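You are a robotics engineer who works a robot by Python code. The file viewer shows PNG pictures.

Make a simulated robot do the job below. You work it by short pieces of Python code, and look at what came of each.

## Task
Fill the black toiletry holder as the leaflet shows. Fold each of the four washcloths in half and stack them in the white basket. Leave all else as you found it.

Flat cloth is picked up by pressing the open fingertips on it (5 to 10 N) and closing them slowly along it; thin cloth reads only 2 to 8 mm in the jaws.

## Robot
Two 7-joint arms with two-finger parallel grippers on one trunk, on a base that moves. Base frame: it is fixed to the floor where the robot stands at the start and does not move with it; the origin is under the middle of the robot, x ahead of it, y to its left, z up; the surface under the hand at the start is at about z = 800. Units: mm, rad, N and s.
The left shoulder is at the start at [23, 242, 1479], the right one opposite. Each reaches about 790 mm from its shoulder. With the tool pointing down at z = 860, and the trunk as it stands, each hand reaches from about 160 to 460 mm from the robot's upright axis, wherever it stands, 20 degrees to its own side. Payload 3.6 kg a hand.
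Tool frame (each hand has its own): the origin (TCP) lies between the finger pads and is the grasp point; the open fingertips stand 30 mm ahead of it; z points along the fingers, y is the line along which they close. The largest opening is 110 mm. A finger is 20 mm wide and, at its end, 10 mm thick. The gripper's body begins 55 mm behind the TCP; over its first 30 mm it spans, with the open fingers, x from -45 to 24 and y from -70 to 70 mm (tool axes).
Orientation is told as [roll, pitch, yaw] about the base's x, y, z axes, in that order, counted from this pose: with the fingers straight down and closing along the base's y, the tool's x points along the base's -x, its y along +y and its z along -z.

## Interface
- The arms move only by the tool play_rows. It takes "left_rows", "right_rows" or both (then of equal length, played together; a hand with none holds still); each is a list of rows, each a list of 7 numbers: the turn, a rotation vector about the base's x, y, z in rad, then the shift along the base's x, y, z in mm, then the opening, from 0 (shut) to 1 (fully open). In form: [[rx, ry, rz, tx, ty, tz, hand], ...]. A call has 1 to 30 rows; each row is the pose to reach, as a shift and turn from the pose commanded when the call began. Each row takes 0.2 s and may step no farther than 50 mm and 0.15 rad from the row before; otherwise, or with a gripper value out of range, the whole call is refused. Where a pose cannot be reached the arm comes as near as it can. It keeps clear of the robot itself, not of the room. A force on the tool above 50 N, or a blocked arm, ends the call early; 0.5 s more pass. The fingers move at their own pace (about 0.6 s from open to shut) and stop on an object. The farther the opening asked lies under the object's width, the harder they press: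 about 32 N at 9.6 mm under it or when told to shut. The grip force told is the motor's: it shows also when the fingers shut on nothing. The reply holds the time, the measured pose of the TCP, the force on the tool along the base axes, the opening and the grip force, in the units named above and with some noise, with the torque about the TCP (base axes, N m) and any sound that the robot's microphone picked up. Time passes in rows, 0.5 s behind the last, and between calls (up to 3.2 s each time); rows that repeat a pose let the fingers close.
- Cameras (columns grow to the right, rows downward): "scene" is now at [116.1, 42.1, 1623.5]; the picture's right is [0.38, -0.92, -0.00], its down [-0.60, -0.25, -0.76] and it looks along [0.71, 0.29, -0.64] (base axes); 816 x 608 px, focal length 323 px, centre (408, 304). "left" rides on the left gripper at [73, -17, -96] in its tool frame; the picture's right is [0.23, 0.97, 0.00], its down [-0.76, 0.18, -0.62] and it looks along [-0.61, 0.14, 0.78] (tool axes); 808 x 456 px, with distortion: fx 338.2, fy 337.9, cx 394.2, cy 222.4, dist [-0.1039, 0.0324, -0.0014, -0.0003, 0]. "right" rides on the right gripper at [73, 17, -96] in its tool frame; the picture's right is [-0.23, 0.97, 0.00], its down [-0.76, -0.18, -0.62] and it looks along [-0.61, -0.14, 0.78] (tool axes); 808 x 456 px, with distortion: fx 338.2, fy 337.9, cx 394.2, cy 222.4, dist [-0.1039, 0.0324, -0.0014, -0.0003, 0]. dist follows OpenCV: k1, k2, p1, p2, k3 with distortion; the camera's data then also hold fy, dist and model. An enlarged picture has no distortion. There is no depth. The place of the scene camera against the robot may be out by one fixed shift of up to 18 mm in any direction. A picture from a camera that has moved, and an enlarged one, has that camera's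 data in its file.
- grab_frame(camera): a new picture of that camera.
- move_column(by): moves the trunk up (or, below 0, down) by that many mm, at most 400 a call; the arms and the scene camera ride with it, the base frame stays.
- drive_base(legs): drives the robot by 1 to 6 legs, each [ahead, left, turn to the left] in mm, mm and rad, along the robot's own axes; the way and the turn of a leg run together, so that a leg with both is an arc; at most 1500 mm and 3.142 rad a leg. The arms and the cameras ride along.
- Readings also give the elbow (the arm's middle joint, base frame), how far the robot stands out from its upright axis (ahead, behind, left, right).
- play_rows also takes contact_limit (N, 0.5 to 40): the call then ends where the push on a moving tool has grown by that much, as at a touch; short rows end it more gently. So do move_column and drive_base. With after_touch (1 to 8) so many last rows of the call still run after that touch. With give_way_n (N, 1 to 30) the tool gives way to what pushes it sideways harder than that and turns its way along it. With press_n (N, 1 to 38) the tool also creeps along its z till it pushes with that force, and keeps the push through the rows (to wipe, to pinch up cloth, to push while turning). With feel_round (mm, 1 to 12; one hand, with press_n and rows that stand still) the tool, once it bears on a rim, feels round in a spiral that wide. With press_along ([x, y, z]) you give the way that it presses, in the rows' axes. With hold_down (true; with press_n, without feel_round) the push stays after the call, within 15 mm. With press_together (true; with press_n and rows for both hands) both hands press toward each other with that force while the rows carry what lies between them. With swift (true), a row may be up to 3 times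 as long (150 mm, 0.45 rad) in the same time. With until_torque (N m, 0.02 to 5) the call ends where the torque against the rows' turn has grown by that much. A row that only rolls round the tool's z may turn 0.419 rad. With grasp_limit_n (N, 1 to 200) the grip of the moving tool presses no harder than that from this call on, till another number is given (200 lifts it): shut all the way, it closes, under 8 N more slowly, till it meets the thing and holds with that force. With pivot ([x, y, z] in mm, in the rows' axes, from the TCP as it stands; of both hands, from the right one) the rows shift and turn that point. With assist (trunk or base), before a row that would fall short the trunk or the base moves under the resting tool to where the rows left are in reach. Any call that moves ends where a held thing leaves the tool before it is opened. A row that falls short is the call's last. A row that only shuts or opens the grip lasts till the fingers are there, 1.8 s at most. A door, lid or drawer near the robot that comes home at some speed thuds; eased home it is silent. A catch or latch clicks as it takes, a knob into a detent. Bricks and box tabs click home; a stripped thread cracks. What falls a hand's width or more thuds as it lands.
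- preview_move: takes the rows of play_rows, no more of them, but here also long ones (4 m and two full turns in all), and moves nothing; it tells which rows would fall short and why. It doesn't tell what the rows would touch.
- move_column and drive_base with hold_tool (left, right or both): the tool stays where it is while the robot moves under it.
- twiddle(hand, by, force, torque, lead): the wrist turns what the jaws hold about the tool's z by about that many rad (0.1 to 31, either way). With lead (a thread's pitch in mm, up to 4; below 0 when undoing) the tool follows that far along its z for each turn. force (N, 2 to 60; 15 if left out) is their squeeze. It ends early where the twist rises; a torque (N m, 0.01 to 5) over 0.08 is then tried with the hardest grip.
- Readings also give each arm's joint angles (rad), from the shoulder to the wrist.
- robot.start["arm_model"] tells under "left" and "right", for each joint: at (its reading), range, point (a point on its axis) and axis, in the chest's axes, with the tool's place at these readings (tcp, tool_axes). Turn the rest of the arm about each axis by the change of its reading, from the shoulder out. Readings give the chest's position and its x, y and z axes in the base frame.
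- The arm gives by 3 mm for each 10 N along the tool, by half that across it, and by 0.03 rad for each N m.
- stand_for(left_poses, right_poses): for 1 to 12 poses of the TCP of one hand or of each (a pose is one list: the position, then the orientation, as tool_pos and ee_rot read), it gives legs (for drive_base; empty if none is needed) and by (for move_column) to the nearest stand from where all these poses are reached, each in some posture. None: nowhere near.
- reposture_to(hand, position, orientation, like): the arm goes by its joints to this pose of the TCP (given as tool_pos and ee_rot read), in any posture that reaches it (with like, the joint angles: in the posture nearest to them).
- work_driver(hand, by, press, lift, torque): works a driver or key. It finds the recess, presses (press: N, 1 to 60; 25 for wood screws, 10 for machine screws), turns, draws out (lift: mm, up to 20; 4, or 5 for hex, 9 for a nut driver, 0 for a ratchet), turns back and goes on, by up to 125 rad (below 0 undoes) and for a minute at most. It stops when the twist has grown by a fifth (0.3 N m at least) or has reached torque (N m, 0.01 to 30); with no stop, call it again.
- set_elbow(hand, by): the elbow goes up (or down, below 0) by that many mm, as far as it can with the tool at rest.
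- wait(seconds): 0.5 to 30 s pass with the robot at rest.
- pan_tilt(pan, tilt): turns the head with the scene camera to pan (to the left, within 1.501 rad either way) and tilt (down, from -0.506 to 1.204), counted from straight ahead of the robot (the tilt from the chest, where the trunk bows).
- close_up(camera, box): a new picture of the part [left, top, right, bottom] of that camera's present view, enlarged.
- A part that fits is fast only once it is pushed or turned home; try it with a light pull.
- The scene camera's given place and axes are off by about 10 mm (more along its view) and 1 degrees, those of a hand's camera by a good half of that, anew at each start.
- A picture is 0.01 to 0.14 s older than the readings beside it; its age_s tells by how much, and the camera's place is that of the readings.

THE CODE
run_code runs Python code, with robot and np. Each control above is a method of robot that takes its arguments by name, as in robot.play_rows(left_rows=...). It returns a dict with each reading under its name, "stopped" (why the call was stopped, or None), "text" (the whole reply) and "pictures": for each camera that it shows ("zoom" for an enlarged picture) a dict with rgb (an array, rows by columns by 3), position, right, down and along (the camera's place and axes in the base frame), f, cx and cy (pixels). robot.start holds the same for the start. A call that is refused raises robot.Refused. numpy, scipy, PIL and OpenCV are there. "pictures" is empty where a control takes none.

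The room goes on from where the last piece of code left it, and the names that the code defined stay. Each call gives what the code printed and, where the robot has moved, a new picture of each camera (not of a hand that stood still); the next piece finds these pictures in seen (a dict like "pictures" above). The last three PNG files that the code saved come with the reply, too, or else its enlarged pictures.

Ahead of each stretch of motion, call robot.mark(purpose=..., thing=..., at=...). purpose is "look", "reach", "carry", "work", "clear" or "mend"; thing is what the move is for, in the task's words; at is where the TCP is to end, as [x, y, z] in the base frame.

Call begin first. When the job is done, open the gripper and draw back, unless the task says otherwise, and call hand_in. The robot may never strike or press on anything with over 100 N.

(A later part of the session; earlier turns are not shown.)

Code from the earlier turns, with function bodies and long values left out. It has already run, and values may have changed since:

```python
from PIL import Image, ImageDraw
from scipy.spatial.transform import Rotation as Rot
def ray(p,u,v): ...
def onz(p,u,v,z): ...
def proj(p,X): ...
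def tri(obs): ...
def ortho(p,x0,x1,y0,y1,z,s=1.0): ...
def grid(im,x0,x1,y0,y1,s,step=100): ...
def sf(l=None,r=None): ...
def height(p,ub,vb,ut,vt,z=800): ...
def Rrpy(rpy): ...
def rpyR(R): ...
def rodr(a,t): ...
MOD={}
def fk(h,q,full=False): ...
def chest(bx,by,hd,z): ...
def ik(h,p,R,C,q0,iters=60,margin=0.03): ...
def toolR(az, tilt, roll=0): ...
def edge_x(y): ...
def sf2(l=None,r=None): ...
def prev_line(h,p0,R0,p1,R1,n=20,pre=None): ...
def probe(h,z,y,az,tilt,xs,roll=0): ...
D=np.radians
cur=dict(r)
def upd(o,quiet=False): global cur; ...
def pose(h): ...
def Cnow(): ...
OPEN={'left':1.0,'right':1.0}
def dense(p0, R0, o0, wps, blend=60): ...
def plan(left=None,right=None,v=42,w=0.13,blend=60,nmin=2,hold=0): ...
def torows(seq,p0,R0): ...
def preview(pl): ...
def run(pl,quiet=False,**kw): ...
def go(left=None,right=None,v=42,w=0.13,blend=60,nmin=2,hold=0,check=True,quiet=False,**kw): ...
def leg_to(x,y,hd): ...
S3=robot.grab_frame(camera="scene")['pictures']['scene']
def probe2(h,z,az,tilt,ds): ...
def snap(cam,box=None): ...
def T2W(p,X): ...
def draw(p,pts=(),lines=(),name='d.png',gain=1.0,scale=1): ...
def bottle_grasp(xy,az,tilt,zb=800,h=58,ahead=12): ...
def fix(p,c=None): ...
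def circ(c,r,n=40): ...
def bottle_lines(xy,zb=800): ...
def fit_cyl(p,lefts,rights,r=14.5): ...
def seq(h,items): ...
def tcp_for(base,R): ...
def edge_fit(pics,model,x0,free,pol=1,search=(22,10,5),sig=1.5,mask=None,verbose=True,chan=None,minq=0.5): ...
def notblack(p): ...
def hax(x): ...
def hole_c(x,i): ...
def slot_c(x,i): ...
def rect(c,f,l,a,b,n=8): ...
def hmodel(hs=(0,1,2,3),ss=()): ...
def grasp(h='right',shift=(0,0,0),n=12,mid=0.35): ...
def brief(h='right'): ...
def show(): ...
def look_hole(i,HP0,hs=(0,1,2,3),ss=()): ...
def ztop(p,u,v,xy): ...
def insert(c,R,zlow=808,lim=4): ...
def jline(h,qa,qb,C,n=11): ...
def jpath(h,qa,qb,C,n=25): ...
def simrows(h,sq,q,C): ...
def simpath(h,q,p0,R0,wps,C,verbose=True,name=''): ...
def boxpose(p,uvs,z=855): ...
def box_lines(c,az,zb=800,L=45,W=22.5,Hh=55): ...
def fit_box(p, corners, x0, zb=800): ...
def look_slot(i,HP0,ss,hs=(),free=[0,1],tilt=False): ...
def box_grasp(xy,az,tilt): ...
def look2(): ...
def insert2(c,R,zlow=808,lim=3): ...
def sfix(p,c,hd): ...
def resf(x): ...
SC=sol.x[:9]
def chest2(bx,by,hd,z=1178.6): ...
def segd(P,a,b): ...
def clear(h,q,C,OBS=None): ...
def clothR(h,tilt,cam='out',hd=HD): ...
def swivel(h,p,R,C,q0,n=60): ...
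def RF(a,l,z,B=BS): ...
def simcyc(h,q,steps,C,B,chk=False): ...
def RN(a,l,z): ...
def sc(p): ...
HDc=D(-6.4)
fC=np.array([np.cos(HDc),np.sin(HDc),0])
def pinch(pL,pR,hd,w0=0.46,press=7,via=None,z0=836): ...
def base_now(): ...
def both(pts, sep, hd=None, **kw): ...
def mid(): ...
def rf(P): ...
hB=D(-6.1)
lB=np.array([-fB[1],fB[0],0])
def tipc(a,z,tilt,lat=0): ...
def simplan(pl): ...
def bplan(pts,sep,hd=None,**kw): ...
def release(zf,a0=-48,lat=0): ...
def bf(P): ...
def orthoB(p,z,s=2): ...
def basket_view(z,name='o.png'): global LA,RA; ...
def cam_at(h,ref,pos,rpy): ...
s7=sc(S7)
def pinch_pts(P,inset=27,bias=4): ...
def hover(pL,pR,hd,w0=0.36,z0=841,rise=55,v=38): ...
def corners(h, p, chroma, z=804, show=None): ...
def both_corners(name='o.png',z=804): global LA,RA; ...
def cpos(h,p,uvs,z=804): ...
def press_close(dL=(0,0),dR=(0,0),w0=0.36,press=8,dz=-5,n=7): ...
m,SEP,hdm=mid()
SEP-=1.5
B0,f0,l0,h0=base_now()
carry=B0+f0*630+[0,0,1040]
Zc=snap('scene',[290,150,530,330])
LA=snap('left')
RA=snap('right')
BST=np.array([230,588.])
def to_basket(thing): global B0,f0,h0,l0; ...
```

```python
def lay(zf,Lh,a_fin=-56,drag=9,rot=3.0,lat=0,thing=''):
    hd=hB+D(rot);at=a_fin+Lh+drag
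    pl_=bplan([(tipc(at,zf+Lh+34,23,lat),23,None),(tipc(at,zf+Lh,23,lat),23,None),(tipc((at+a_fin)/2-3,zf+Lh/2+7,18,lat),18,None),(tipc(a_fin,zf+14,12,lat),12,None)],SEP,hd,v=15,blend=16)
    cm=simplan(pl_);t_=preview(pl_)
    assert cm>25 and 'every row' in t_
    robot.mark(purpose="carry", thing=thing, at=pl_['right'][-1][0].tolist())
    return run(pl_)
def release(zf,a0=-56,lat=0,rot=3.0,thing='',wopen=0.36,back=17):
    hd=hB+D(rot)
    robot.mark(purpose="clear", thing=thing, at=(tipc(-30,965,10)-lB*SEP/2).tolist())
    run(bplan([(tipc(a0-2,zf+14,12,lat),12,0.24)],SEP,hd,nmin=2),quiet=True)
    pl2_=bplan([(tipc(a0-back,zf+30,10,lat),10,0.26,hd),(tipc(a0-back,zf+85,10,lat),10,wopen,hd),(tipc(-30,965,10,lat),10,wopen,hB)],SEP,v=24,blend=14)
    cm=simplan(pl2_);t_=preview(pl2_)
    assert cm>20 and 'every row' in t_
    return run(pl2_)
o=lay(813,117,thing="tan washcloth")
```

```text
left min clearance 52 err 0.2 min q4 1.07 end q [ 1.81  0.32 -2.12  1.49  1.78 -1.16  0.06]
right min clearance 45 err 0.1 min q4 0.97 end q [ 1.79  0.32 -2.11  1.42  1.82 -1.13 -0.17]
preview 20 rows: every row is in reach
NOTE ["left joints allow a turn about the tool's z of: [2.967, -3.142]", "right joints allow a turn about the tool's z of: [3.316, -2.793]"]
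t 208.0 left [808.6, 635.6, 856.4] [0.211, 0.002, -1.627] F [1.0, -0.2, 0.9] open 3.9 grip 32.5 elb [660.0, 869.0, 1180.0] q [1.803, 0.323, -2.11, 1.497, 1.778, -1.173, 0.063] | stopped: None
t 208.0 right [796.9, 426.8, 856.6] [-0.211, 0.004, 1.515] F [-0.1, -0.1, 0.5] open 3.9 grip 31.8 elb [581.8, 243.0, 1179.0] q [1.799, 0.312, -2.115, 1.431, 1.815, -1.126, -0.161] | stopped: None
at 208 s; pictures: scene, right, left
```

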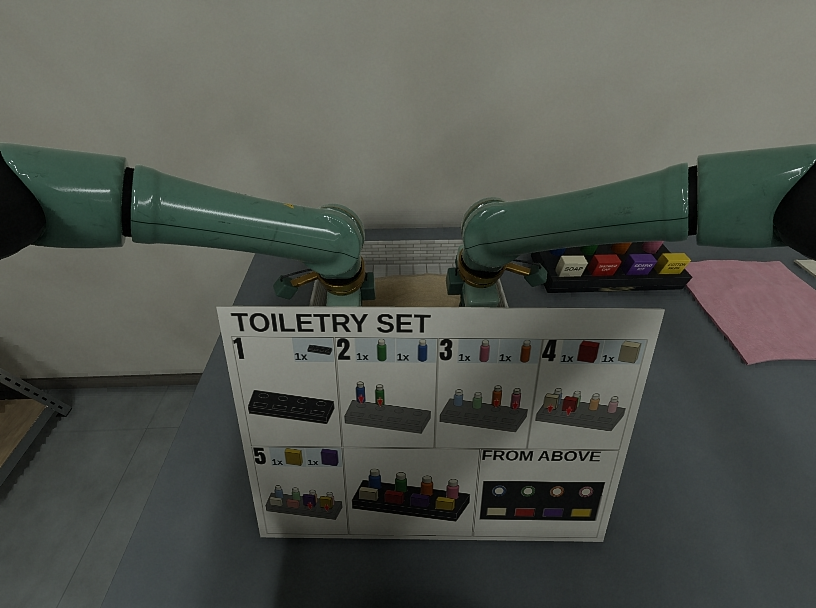

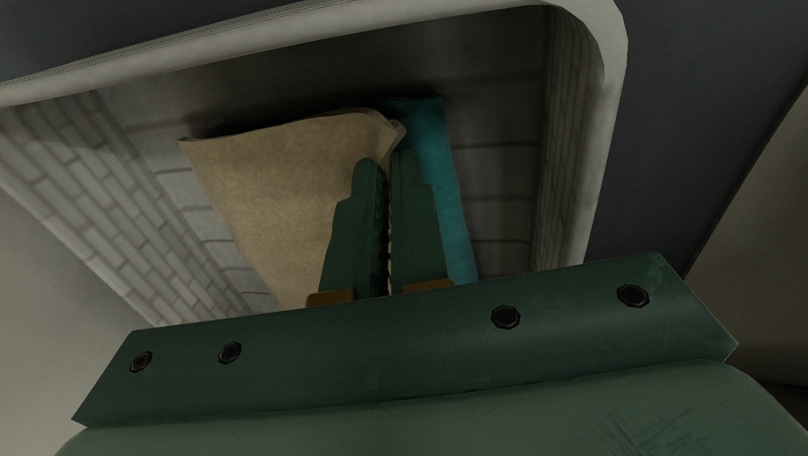

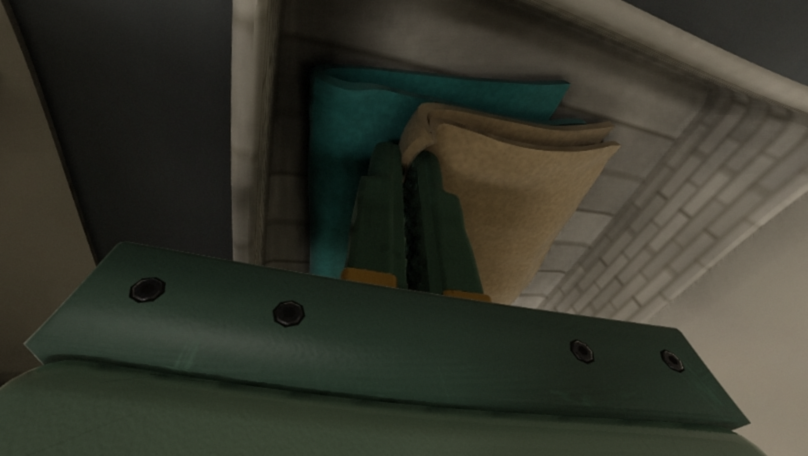

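```python
LA=snap('left');RA=snap('right')
print('teal',bf([onz(fix(LA),u,v,z) for u,v,z in[(314,70,813),(569,82,809)]]),bf([onz(fix(RA),441,97,813)]),'tan',bf([onz(fix(LA),u,v,z) for u,v,z in[(612,124,816),(620,145,820)]]),bf([onz(fix(RA),178,141,820)]))
o=release(813,thing="tan washcloth")
basket_view(819)
```

```text
teal [[-101.  131.  813.]
 [  12.  151.  809.]] [[ -73. -132.  813.]] tan [[ 44. 140. 816.]
 [ 54. 132. 820.]] [[  60. -128.  820.]]
NOTE ["left joints allow a turn about the tool's z of: [2.967, -3.142]", "right joints allow a turn about the tool's z of: [3.316, -2.793]"]
left min clearance 51 err 0.1 min q4 1.39 end q [ 2.01  0.34 -1.99  1.39  2.16 -1.44 -0.14]
right min clearance 49 err 0.2 min q4 1.36 end q [ 2.03  0.31 -2.03  1.36  2.19 -1.41 -0.21]
preview 9 rows: every row is in reach
NOTE ["left joints allow a turn about the tool's z of: [3.142, -3.491]", "right joints allow a turn about the tool's z of: [3.491, -2.967]"]
t 211.7 left [841.7, 633.6, 994.3] [0.168, -0.005, -1.674] F [0.5, 0.3, 0.1] open 38.0 grip 0.1 elb [650.8, 871.9, 1246.0] q [2.012, 0.333, -1.99, 1.381, 2.176, -1.445, -0.143] | stopped: None
t 211.7 right [817.9, 425.7, 995.3] [-0.169, 0.0, 1.466] F [-0.2, -0.2, -0.2] open 38.0 grip 0.0 elb [572.9, 244.2, 1248.1] q [2.019, 0.318, -2.005, 1.363, 2.189, -1.431, -0.199] | stopped: None
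at 212 s; pictures: scene, right, left, o.png
```

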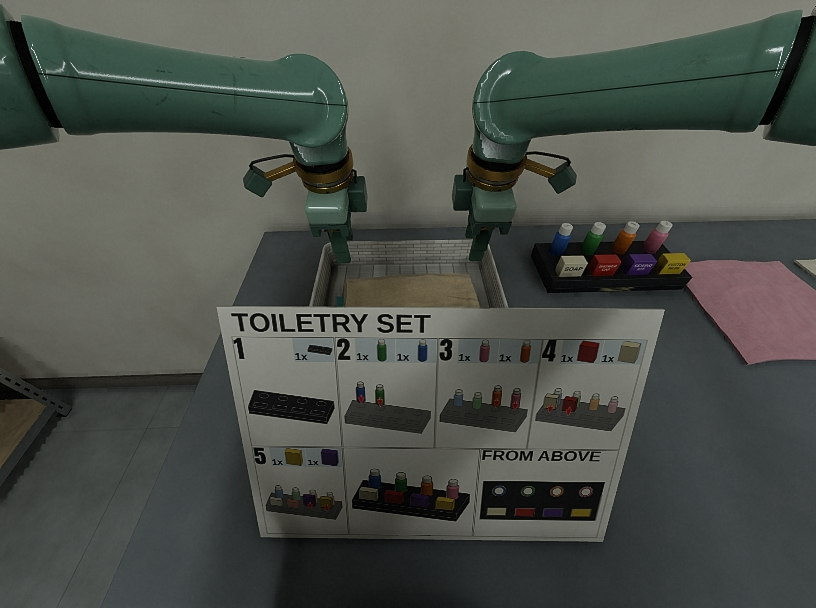

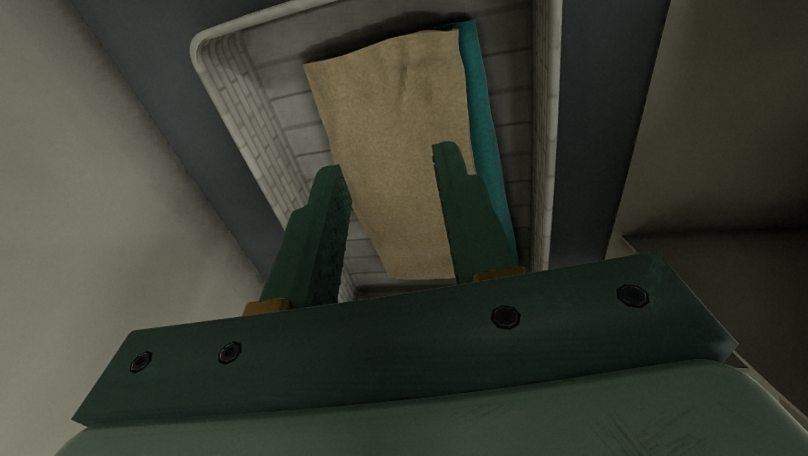

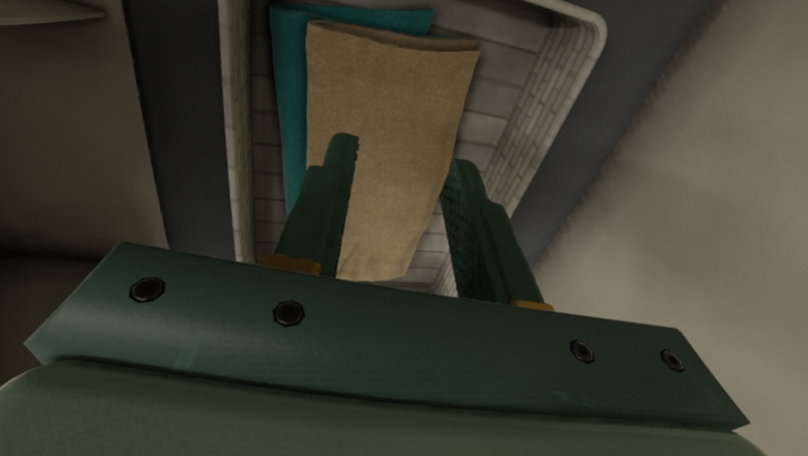

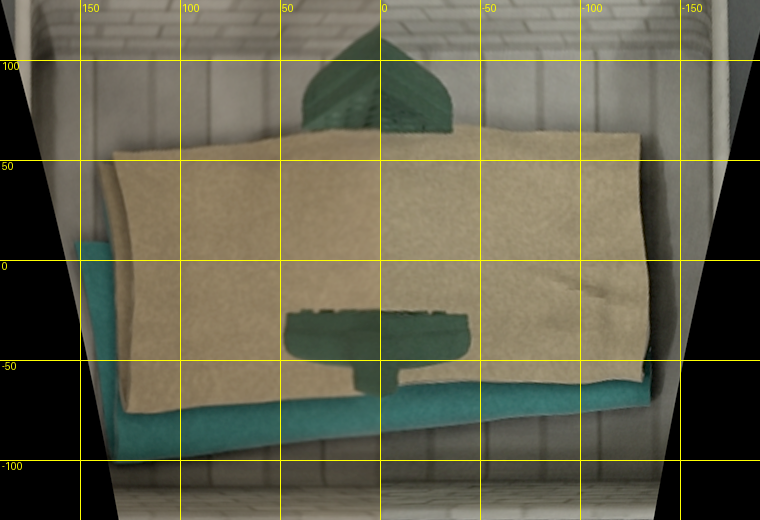

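```python
Ppink=np.array([onz(s7,u,v,804) for u,v in[(272,254),(385,253),(378,347),(233,349)]]);print(Ppink,np.linalg.norm(Ppink-np.roll(Ppink,-1,0),axis=1))
pL,pR,hdc=pinch_pts(Ppink);print(pL,pR,np.degrees(hdc))
Bn=(pL+pR)/2-612*fC;Bn[2]=0;print(Bn,edge_x(Bn[1])-Bn[0])
C=Cnow();d=Bn-base_now()[0]
print('clear',[min(round(clear(h,cur[h+'_joint angles'],(C[0]+d*s,C[1]))) for s in np.linspace(0,1,40)) for h in('left','right')])
robot.mark(purpose="reach", thing="pink washcloth", at=[float(pR[0]),float(pR[1]),833])
o=upd(robot.drive_base(legs=[leg_to(Bn[0],Bn[1],HDc)]));print(cur['robot x, y, heading'])
S8=snap('scene');LA=snap('left');RA=snap('right')
```

```text
[[ 914.58  -65.99  804.  ]
 [ 886.64 -332.28  804.  ]
 [ 620.76 -301.56  804.  ]
 [ 647.1   -39.91  804.  ]] [267.75 267.64 262.97 268.75]
[782.25 -80.24 804.  ] [ 760.25 -290.45  804.  ] -5.975059628443931
[ 163.06 -117.13    0.  ] 124.16159850820361
clear [95, 100]
t 216.3 left [755.9, -67.0, 994.7] [0.168, -0.005, -1.662] F [0.6, -0.1, 0.4] open 38.0 grip 0.0 elb [563.0, 169.0, 1245.9] q [2.012, 0.335, -1.99, 1.384, 2.176, -1.445, -0.141] | stopped: None
t 216.3 right [735.2, -275.6, 995.3] [-0.167, -0.002, 1.478] F [-0.3, -0.4, 0.2] open 38.0 grip 0.1 elb [492.0, -460.1, 1248.1] q [2.019, 0.318, -2.005, 1.363, 2.189, -1.431, -0.199] | stopped: None
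[156.7, -105.7, -0.112]
at 216 s; pictures: scene, right, left
```

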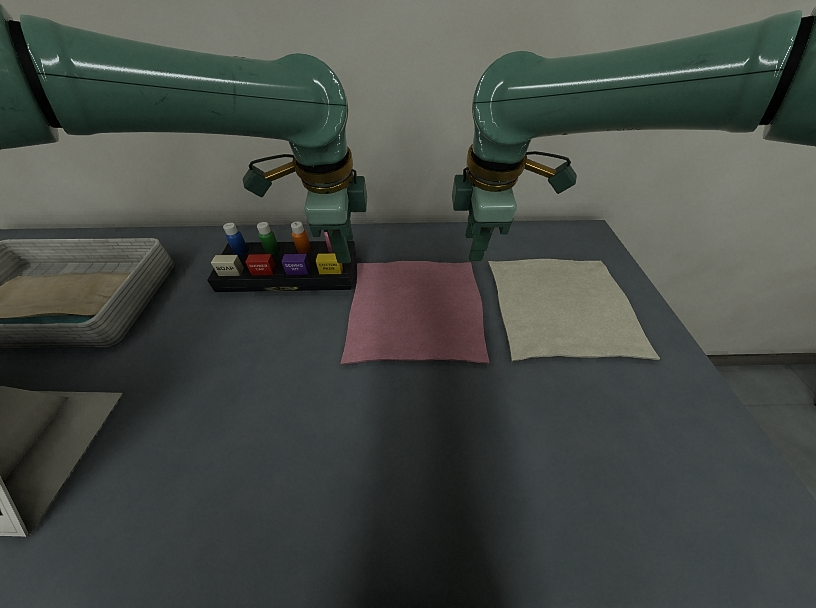

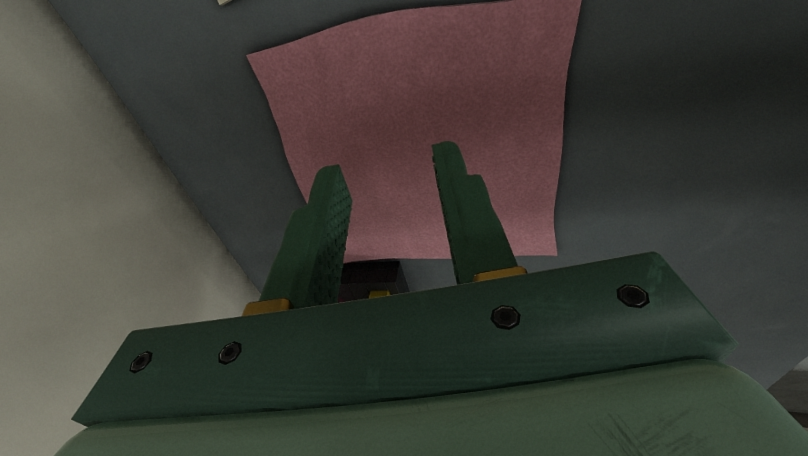

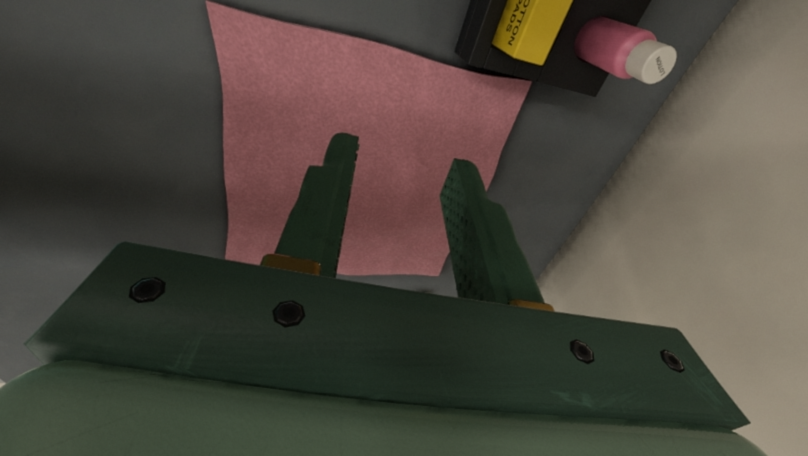

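```python
s8=sc(S8)
Ppink=np.array([onz(s8,u,v,804) for u,v in[(357,263),(471,262),(490,363),(340,364)]]);print(Ppink)
print('hand cams: NL',onz(fix(LA),205,1,804),'FR',onz(fix(RA),246,55,804),'NL by right',onz(fix(RA),557,255,804),'FR by left',onz(fix(LA),438,275,804))
pL,pR,hdc=pinch_pts(Ppink,inset=28,bias=5);print(pL,pR,np.degrees(hdc))
hover(pL,pR,hdc,rise=70,v=34)
both_corners()
```

```text
[[ 912.3   -71.99  804.  ]
 [ 886.38 -333.6   804.  ]
 [ 619.33 -302.9   804.  ]
 [ 646.21  -41.59  804.  ]]
hand cams: NL [647.06 -36.3  804.  ] FR [ 885.37 -330.72  804.  ] NL by right [649.27 -44.89 804.  ] FR by left [ 881.34 -326.73  804.  ]
[782.1  -85.26 804.  ] [ 759.94 -290.86  804.  ] -6.152653285700086
preview 7 rows: every row is in reach
NOTE ["left joints allow a turn about the tool's z of: [2.618, -3.665]", "right joints allow a turn about the tool's z of: [3.665, -2.443]"]
t 218.8 left [782.0, -85.1, 841.1] [-0.004, -0.002, -1.679] F [0.6, 0.0, 0.4] open 38.0 grip 0.2 elb [568.9, 85.9, 1127.1] q [1.62, 0.073, -1.974, 0.761, 2.215, -1.436, -0.487] | stopped: None
t 218.8 right [761.0, -291.4, 840.0] [-0.004, 0.005, 1.47] F [-0.1, -0.1, 0.0] open 38.0 grip 0.0 elb [513.9, -404.9, 1132.1] q [1.637, 0.131, -2.004, 0.812, 2.215, -1.405, -0.527] | stopped: None
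at 219 s; pictures: scene, right, left, o.png
```

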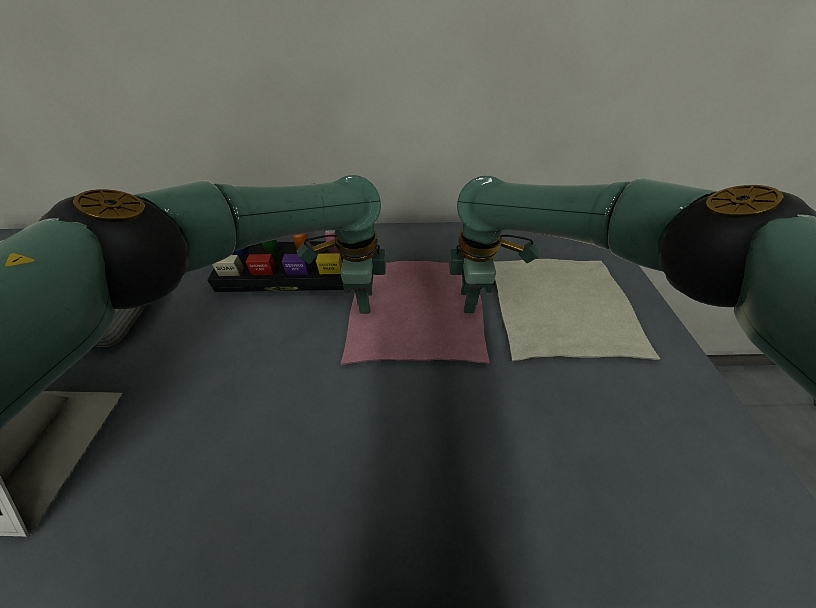

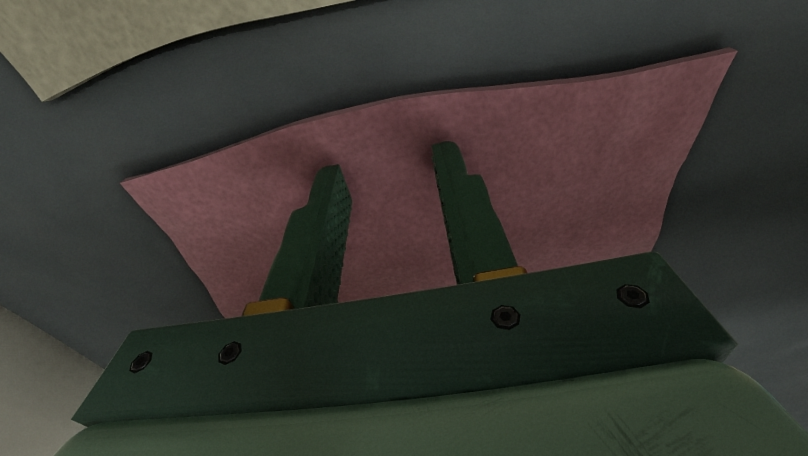

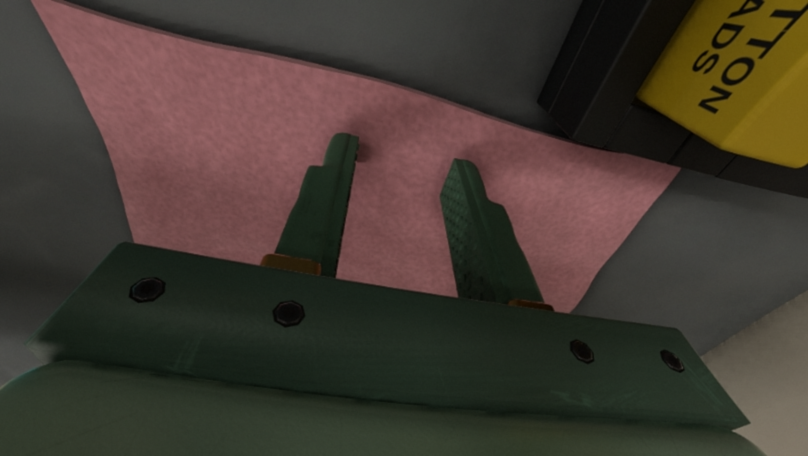

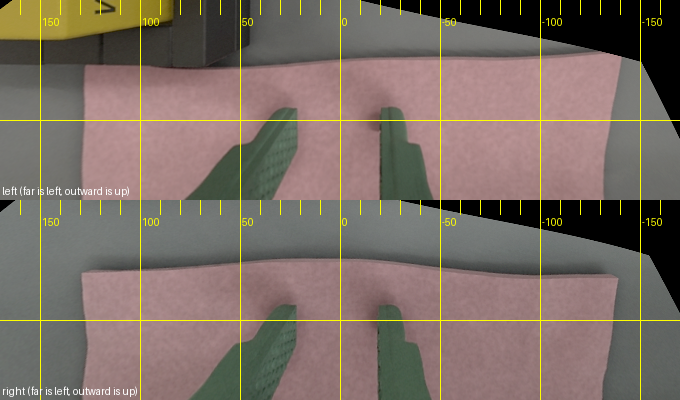

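```python
press_close(dL=(-0.5,1.5),dR=(0,0),w0=0.36,dz=-4.5,n=6)
both_corners()
```

```text
t 227.0 left [780.6, -83.8, 833.1] [0.004, -0.004, -1.681] F [-0.4, -1.2, 7.8] open 7.3 grip 3.2 elb [567.9, 87.1, 1122.0] q [1.602, 0.073, -1.97, 0.756, 2.192, -1.415, -0.497] | stopped: None
t 227.0 right [760.7, -291.1, 834.1] [-0.009, 0.0, 1.462] F [0.4, -0.2, 8.3] open 7.8 grip 4.4 elb [512.8, -403.0, 1125.9] q [1.618, 0.127, -1.993, 0.796, 2.196, -1.393, -0.531] | stopped: None
[-0.05, 0.14, 0.0] [0.03, -0.05, 0.0]
at 227 s; pictures: scene, right, left, o.png
```

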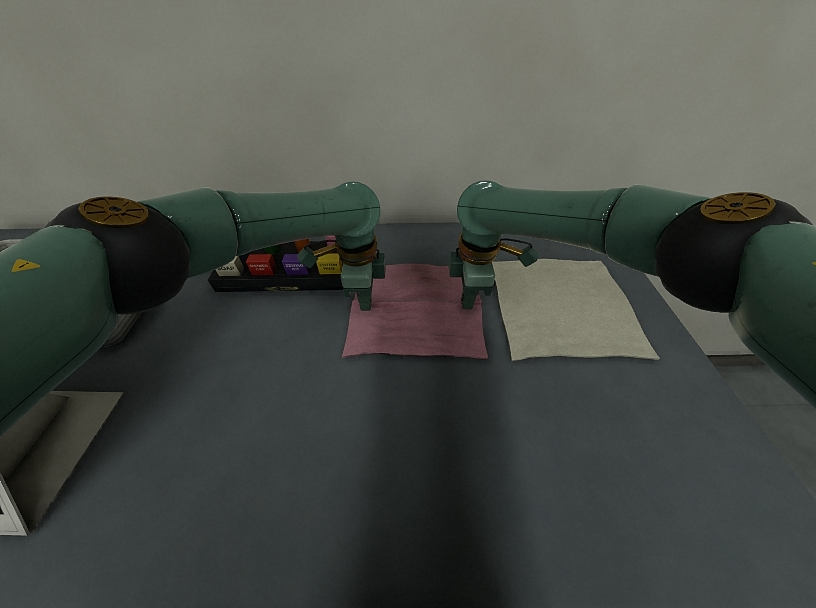

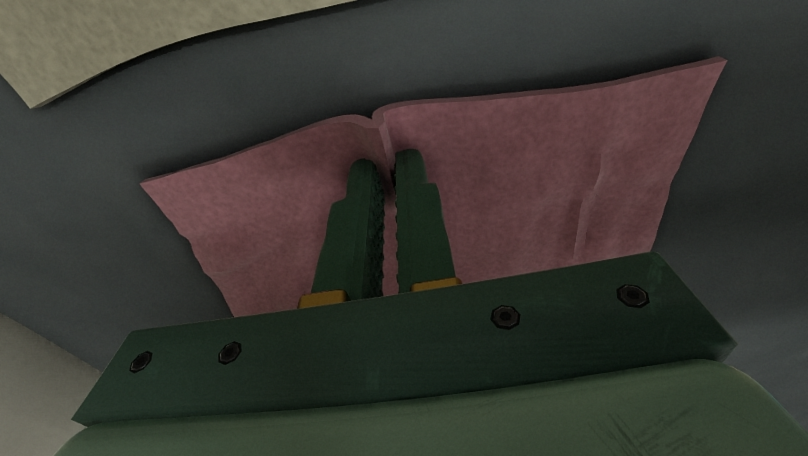

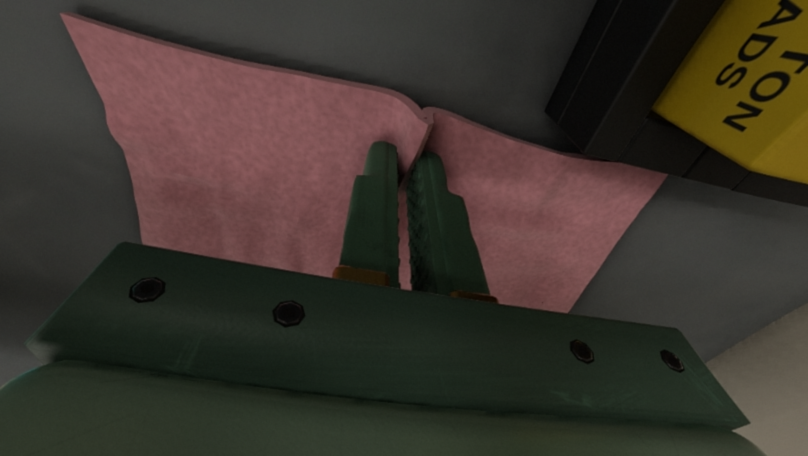

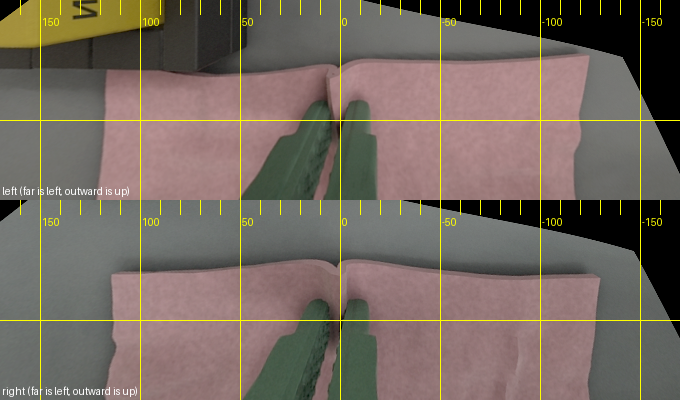

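```python
m,SEP,hdm=mid();SEP-=1.0;print(m,SEP,np.degrees(hdm))
B0,f0,l0,h0=base_now()
carry=B0+f0*630+[0,0,1040]
robot.mark(purpose="work", thing="pink washcloth", at=(carry-l0*SEP/2).tolist())
both([(m+[0,0,120],2,None,hdm),(carry,16,None,h0)],SEP,v=22,blend=40)
Zc=snap('scene',[290,150,530,330]);draw(Zc,gain=1.3,name='a.png')
```

```text
[ 770.65 -187.45  833.6 ] 207.25537207956967 -5.483371351036903
preview 12 rows: every row is in reach
NOTE ["left joints allow a turn about the tool's z of: [2.967, -3.491]", "right joints allow a turn about the tool's z of: [3.491, -2.967]"]
t 229.8 left [795.0, -72.6, 1035.6] [0.272, 0.004, -1.677] F [0.8, -0.2, 0.2] open 4.2 grip 30.8 elb [562.1, 155.0, 1256.0] q [2.039, 0.29, -1.946, 1.248, 2.149, -1.473, -0.215] | stopped: None
t 229.8 right [770.9, -279.5, 1035.8] [-0.273, 0.002, 1.465] F [0.1, -0.2, -0.2] open 3.9 grip 29.2 elb [493.1, -450.0, 1258.9] q [2.053, 0.284, -1.97, 1.248, 2.164, -1.449, -0.237] | stopped: None
at 230 s; pictures: scene, right, left, a.png
```

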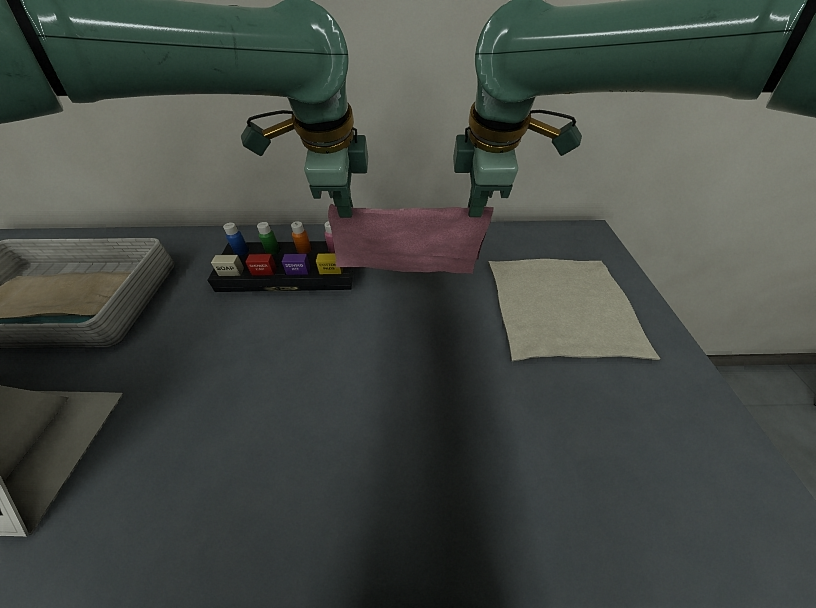

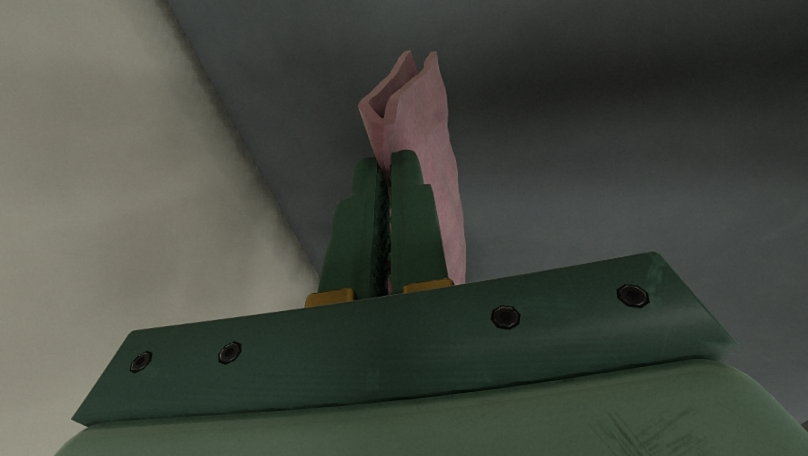

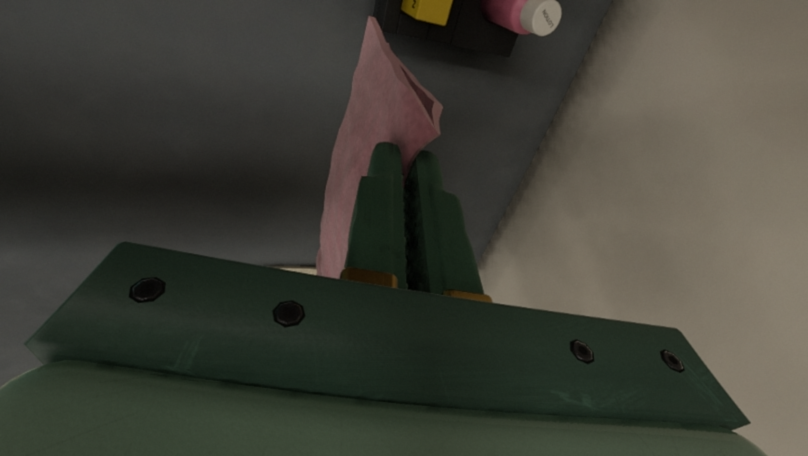

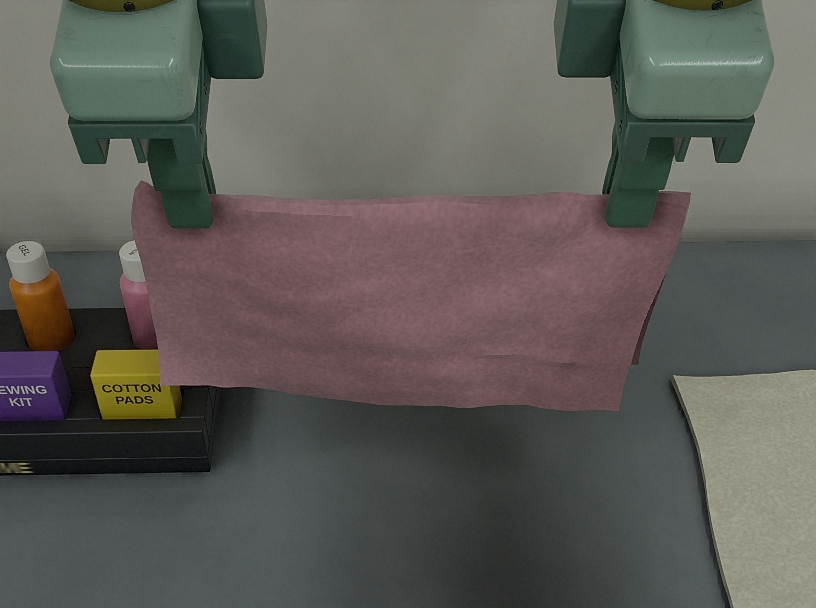

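```python
LA=snap('left');RA=snap('right')
bl=tri([(fix(LA),370,16),(sc(Zc),162,385)]);br=tri([(fix(RA),435,52),(sc(Zc),619,410)]);print('bottom L',bl,'bottom R',br,tri([(fix(RA),408,51),(sc(Zc),638,364)]))
assert min(bl[0][2],br[0][2])>877
BST=np.array([229,586.])
to_basket("pink washcloth")
basket_view(819)
```

```text
bottom L (array([813.51, -39.68, 886.92]), [4.6, 4.6]) bottom R (array([ 776.91, -298.45,  878.01]), [0.5, 0.5]) (array([ 787.82, -308.33,  901.55]), [0.5, 0.5])
clear [118, 124]
t 234.6 left [866.4, 628.1, 1035.4] [0.27, 0.005, -1.667] F [0.5, -0.5, 0.2] open 4.2 grip 30.8 elb [630.8, 854.2, 1254.9] q [2.037, 0.29, -1.946, 1.246, 2.149, -1.473, -0.215] | stopped: None
t 234.6 right [844.6, 420.9, 1035.9] [-0.27, 0.0, 1.473] F [0.0, 0.1, 0.2] open 3.9 grip 29.2 elb [568.0, 249.0, 1259.0] q [2.051, 0.284, -1.97, 1.248, 2.166, -1.45, -0.237] | stopped: None
[227.4, 592.5, -0.105]
at 235 s; pictures: scene, right, left, o.png
```

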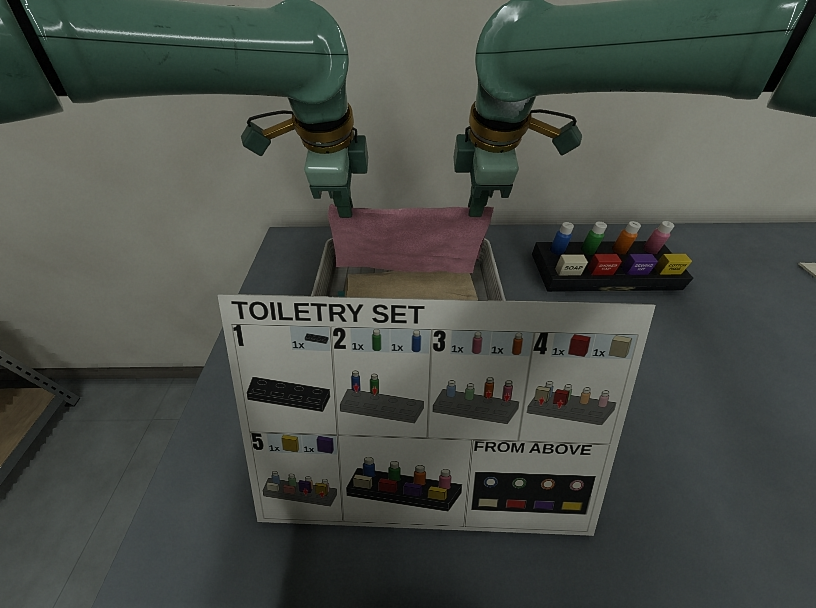

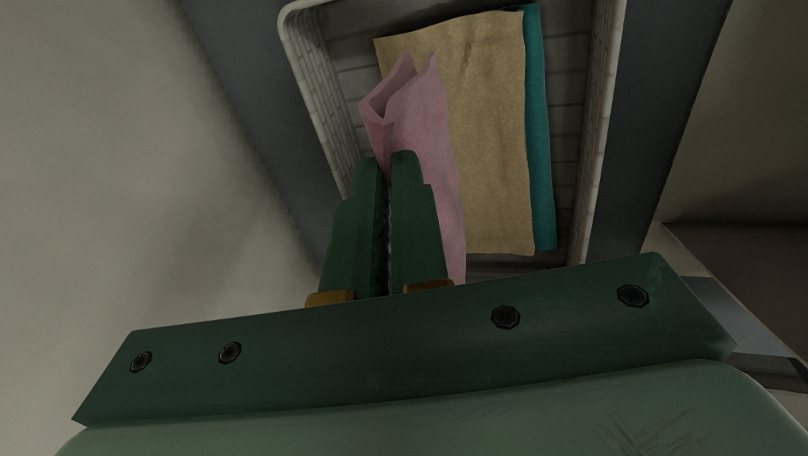

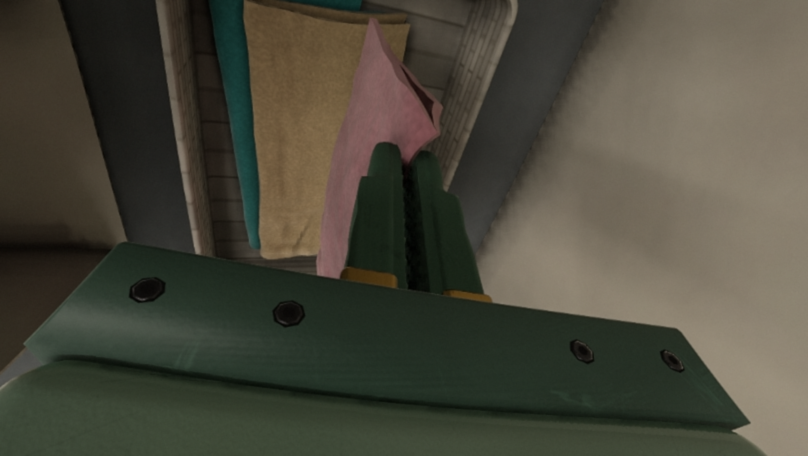

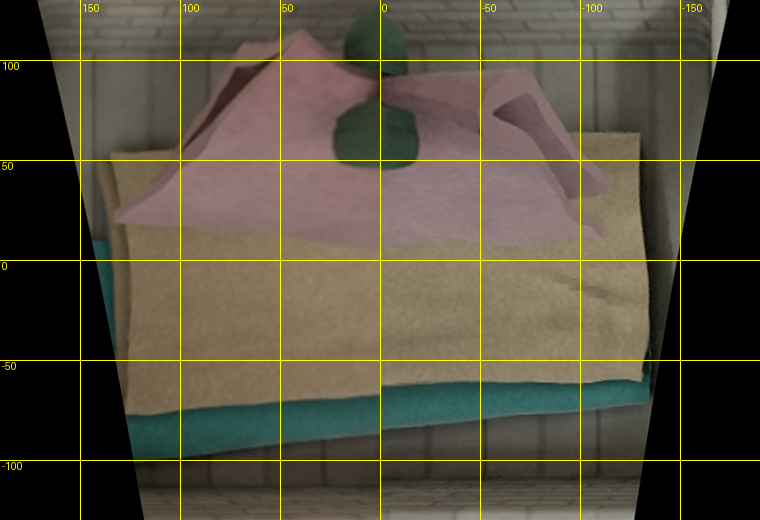

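```python
o=lay(820,120,a_fin=-59,drag=-5,rot=3.5,thing="pink washcloth")
```

```text
left min clearance 44 err 0.2 min q4 1.09 end q [ 1.81  0.32 -2.1   1.46  1.81 -1.18  0.  ]
right min clearance 46 err 0.1 min q4 1.0 end q [ 1.8   0.3  -2.09  1.39  1.84 -1.15 -0.17]
preview 19 rows: every row is in reach
NOTE ["left joints allow a turn about the tool's z of: [2.967, -3.142]", "right joints allow a turn about the tool's z of: [3.316, -2.793]"]
t 239.0 left [804.4, 637.2, 863.8] [0.211, 0.002, -1.616] F [1.4, -0.1, 1.1] open 4.2 grip 30.5 elb [640.9, 865.9, 1180.0] q [1.798, 0.326, -2.086, 1.461, 1.801, -1.19, 0.01] | stopped: None
t 239.0 right [794.7, 429.7, 863.5] [-0.211, -0.002, 1.525] F [0.4, -0.3, 1.6] open 3.9 grip 29.6 elb [578.0, 238.8, 1174.9] q [1.782, 0.307, -2.072, 1.395, 1.829, -1.168, -0.166] | stopped: None
at 239 s; pictures: scene, right, left
```

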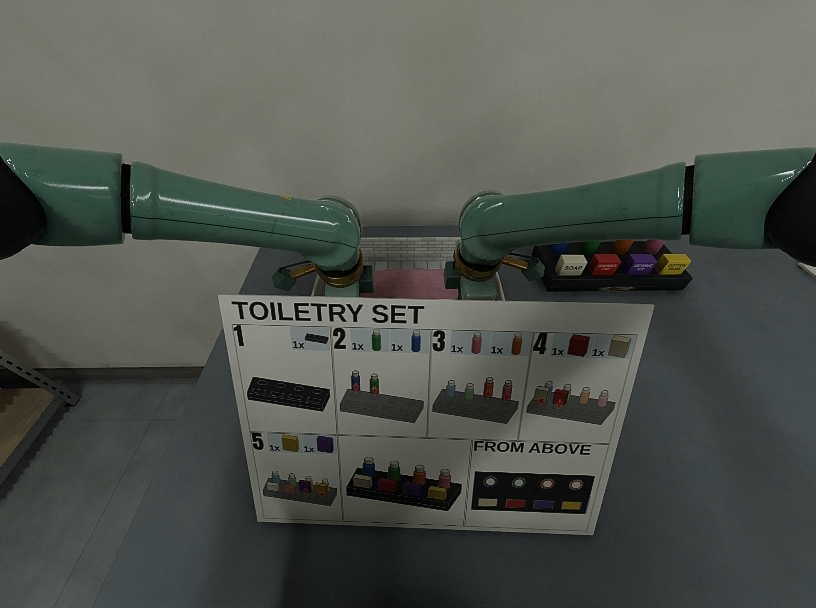

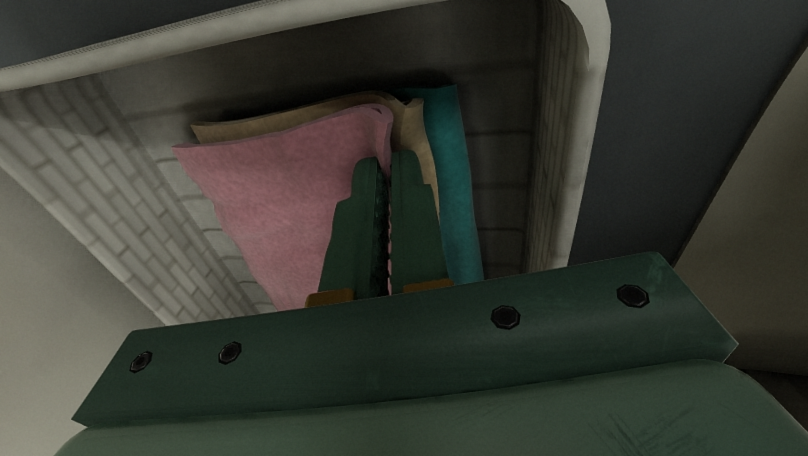

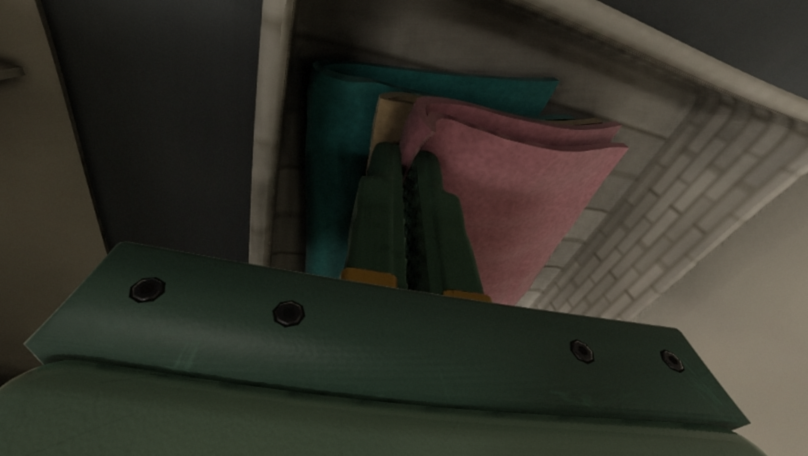

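```python
o=release(822,a0=-59,rot=3.5,thing="pink washcloth",back=14)
basket_view(827)
```

```text
NOTE ["left joints allow a turn about the tool's z of: [2.967, -3.142]", "right joints allow a turn about the tool's z of: [3.316, -2.793]"]
left min clearance 44 err 0.1 min q4 1.31 end q [ 1.98  0.31 -1.96  1.31  2.17 -1.47 -0.2 ]
right min clearance 49 err 0.2 min q4 1.3 end q [ 2.    0.29 -1.99  1.3   2.19 -1.44 -0.2 ]
preview 9 rows: every row is in reach
NOTE ["left joints allow a turn about the tool's z of: [2.967, -3.491]", "right joints allow a turn about the tool's z of: [3.491, -2.967]"]
t 242.0 left [840.6, 633.1, 995.4] [0.176, -0.007, -1.677] F [0.9, -0.2, 0.2] open 37.7 grip 0.1 elb [634.0, 864.0, 1239.0] q [1.983, 0.321, -1.96, 1.318, 2.166, -1.461, -0.201] | stopped: None
t 242.0 right [819.9, 426.4, 995.1] [-0.173, 0.002, 1.471] F [0.0, -0.6, 0.1] open 40.8 grip 0.0 elb [570.9, 248.1, 1246.9] q [2.011, 0.286, -2.014, 1.299, 2.204, -1.431, -0.215] | stopped: None
at 242 s; pictures: scene, right, left, o.png
```

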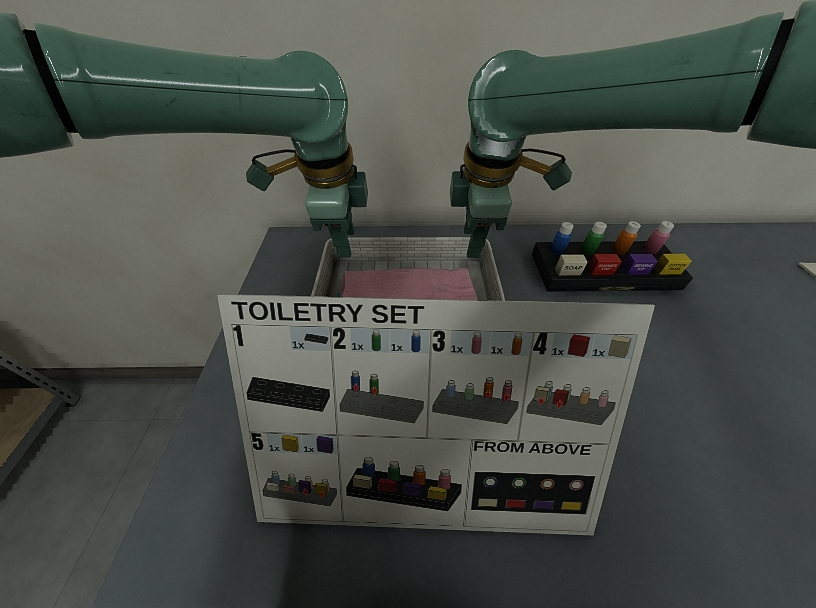

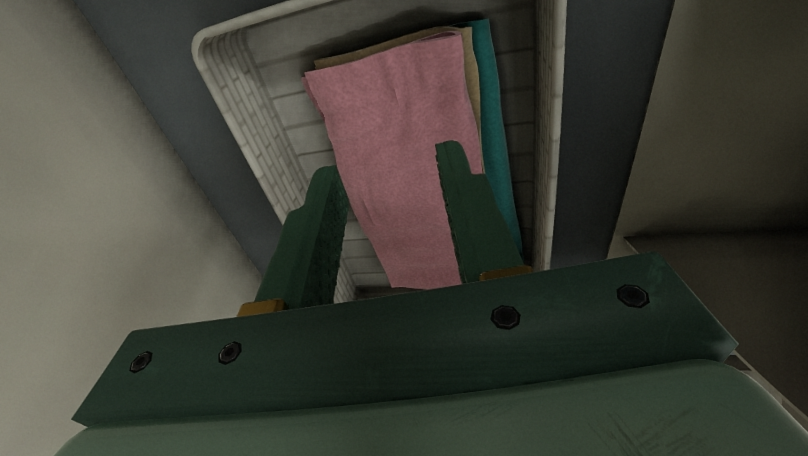

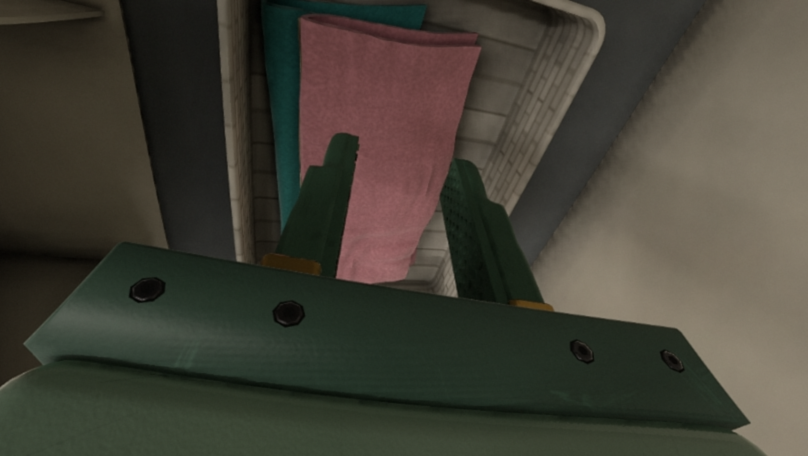

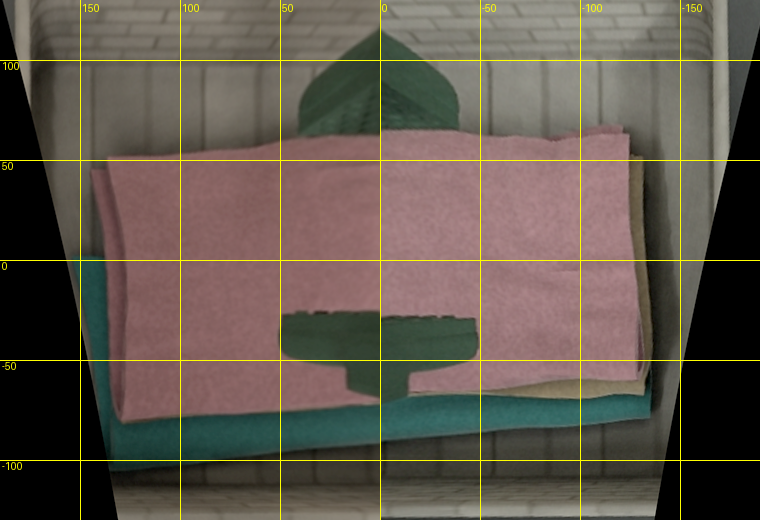

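```python
Pcr=np.array([onz(s8,u,v,804) for u,v in[(488,262),(601,260),(660,359),(512,360)]]);print(Pcr,np.linalg.norm(Pcr-np.roll(Pcr,-1,0),axis=1))
pL,pR,hdc=pinch_pts(Pcr,inset=28,bias=5);print(pL,pR,np.degrees(hdc))
o=robot.stand_for(left_poses=[[pL[0],pL[1],833,*rpyR(clothR('left',0,hd=hdc))]],right_poses=[[pR[0],pR[1],833,*rpyR(clothR('right',0,hd=hdc))]]);print(o['text'])
if o.get('legs'):
    B0,f0,l0,h0=base_now();print('->',B0+f0*o['legs'][0][0]+l0*o['legs'][0][1])
for by in (-300,-320,-340,-360):
  bx_=edge_x(by)-118
  for hd in (-9,-11,-13,-15):
    C=chest2(bx_,by,D(hd));ds=[]
    for h,p in(('left',pL),('right',pR)):
        sh=C[0]+C[1]@MOD[h]['pt'][1];ds.append(round(np.linalg.norm(np.array([p[0],p[1],833+190])-sh)))
    lg=Rot.from_euler('z',-D(hd)).apply([268-bx_,-618-by,0])[:2]
    print(round(bx_),by,hd,ds,'leg corner',lg.round(),round(np.linalg.norm(lg)))
print([onz(sfix(S3,SC,0),u,v,z)[:2].round() for u,v in[(322,531),(347,499),(390,481),(452,468),(485,484)] for z in (60,)])
Zq=S3['rgb'][440:560,300:510];Image.fromarray(np.clip(255*(Zq/255.)**(1/1.6),0,255).astype(np.uint8)).resize((840,480),Image.BICUBIC).save('a.png')
```

```text
[[ 881.99 -372.53  804.  ]
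 [ 859.62 -634.29  804.  ]
 [ 594.31 -603.05  804.  ]
 [ 621.02 -343.11  804.  ]] [262.71 267.14 261.3  262.63]
[ 754.93 -386.33  804.  ] [ 733.48 -591.21  804.  ] -5.975207458766148
legs: None
by: None
152 -300 -9 [602, 567] leg corner [ 164. -296.] 338
152 -300 -11 [593, 575] leg corner [ 174. -290.] 338
152 -300 -13 [585, 584] leg corner [ 184. -284.] 338
152 -300 -15 [576, 592] leg corner [ 194. -277.] 338
151 -320 -9 [593, 568] leg corner [ 163. -276.] 320
151 -320 -11 [584, 576] leg corner [ 172. -270.] 320
151 -320 -13 [576, 585] leg corner [ 181. -264.] 320
151 -320 -15 [567, 593] leg corner [ 191. -257.] 320
149 -340 -9 [585, 569] leg corner [ 161. -256.] 303
149 -340 -11 [576, 578] leg corner [ 170. -250.] 303
149 -340 -13 [568, 586] leg corner [ 179. -244.] 303
149 -340 -15 [559, 595] leg corner [ 187. -238.] 303
147 -360 -9 [577, 571] leg corner [ 160. -236.] 285
147 -360 -11 [569, 580] leg corner [ 168. -230.] 285
147 -360 -13 [560, 588] leg corner [ 176. -224.] 285
147 -360 -15 [552, 597] leg corner [ 184. -218.] 285
[array([123., 268.]), array([188., 180.]), array([205.,  34.]), array([ 192., -178.]), array([ 120., -269.])]
at 242 s; pictures: scene, a.png
```

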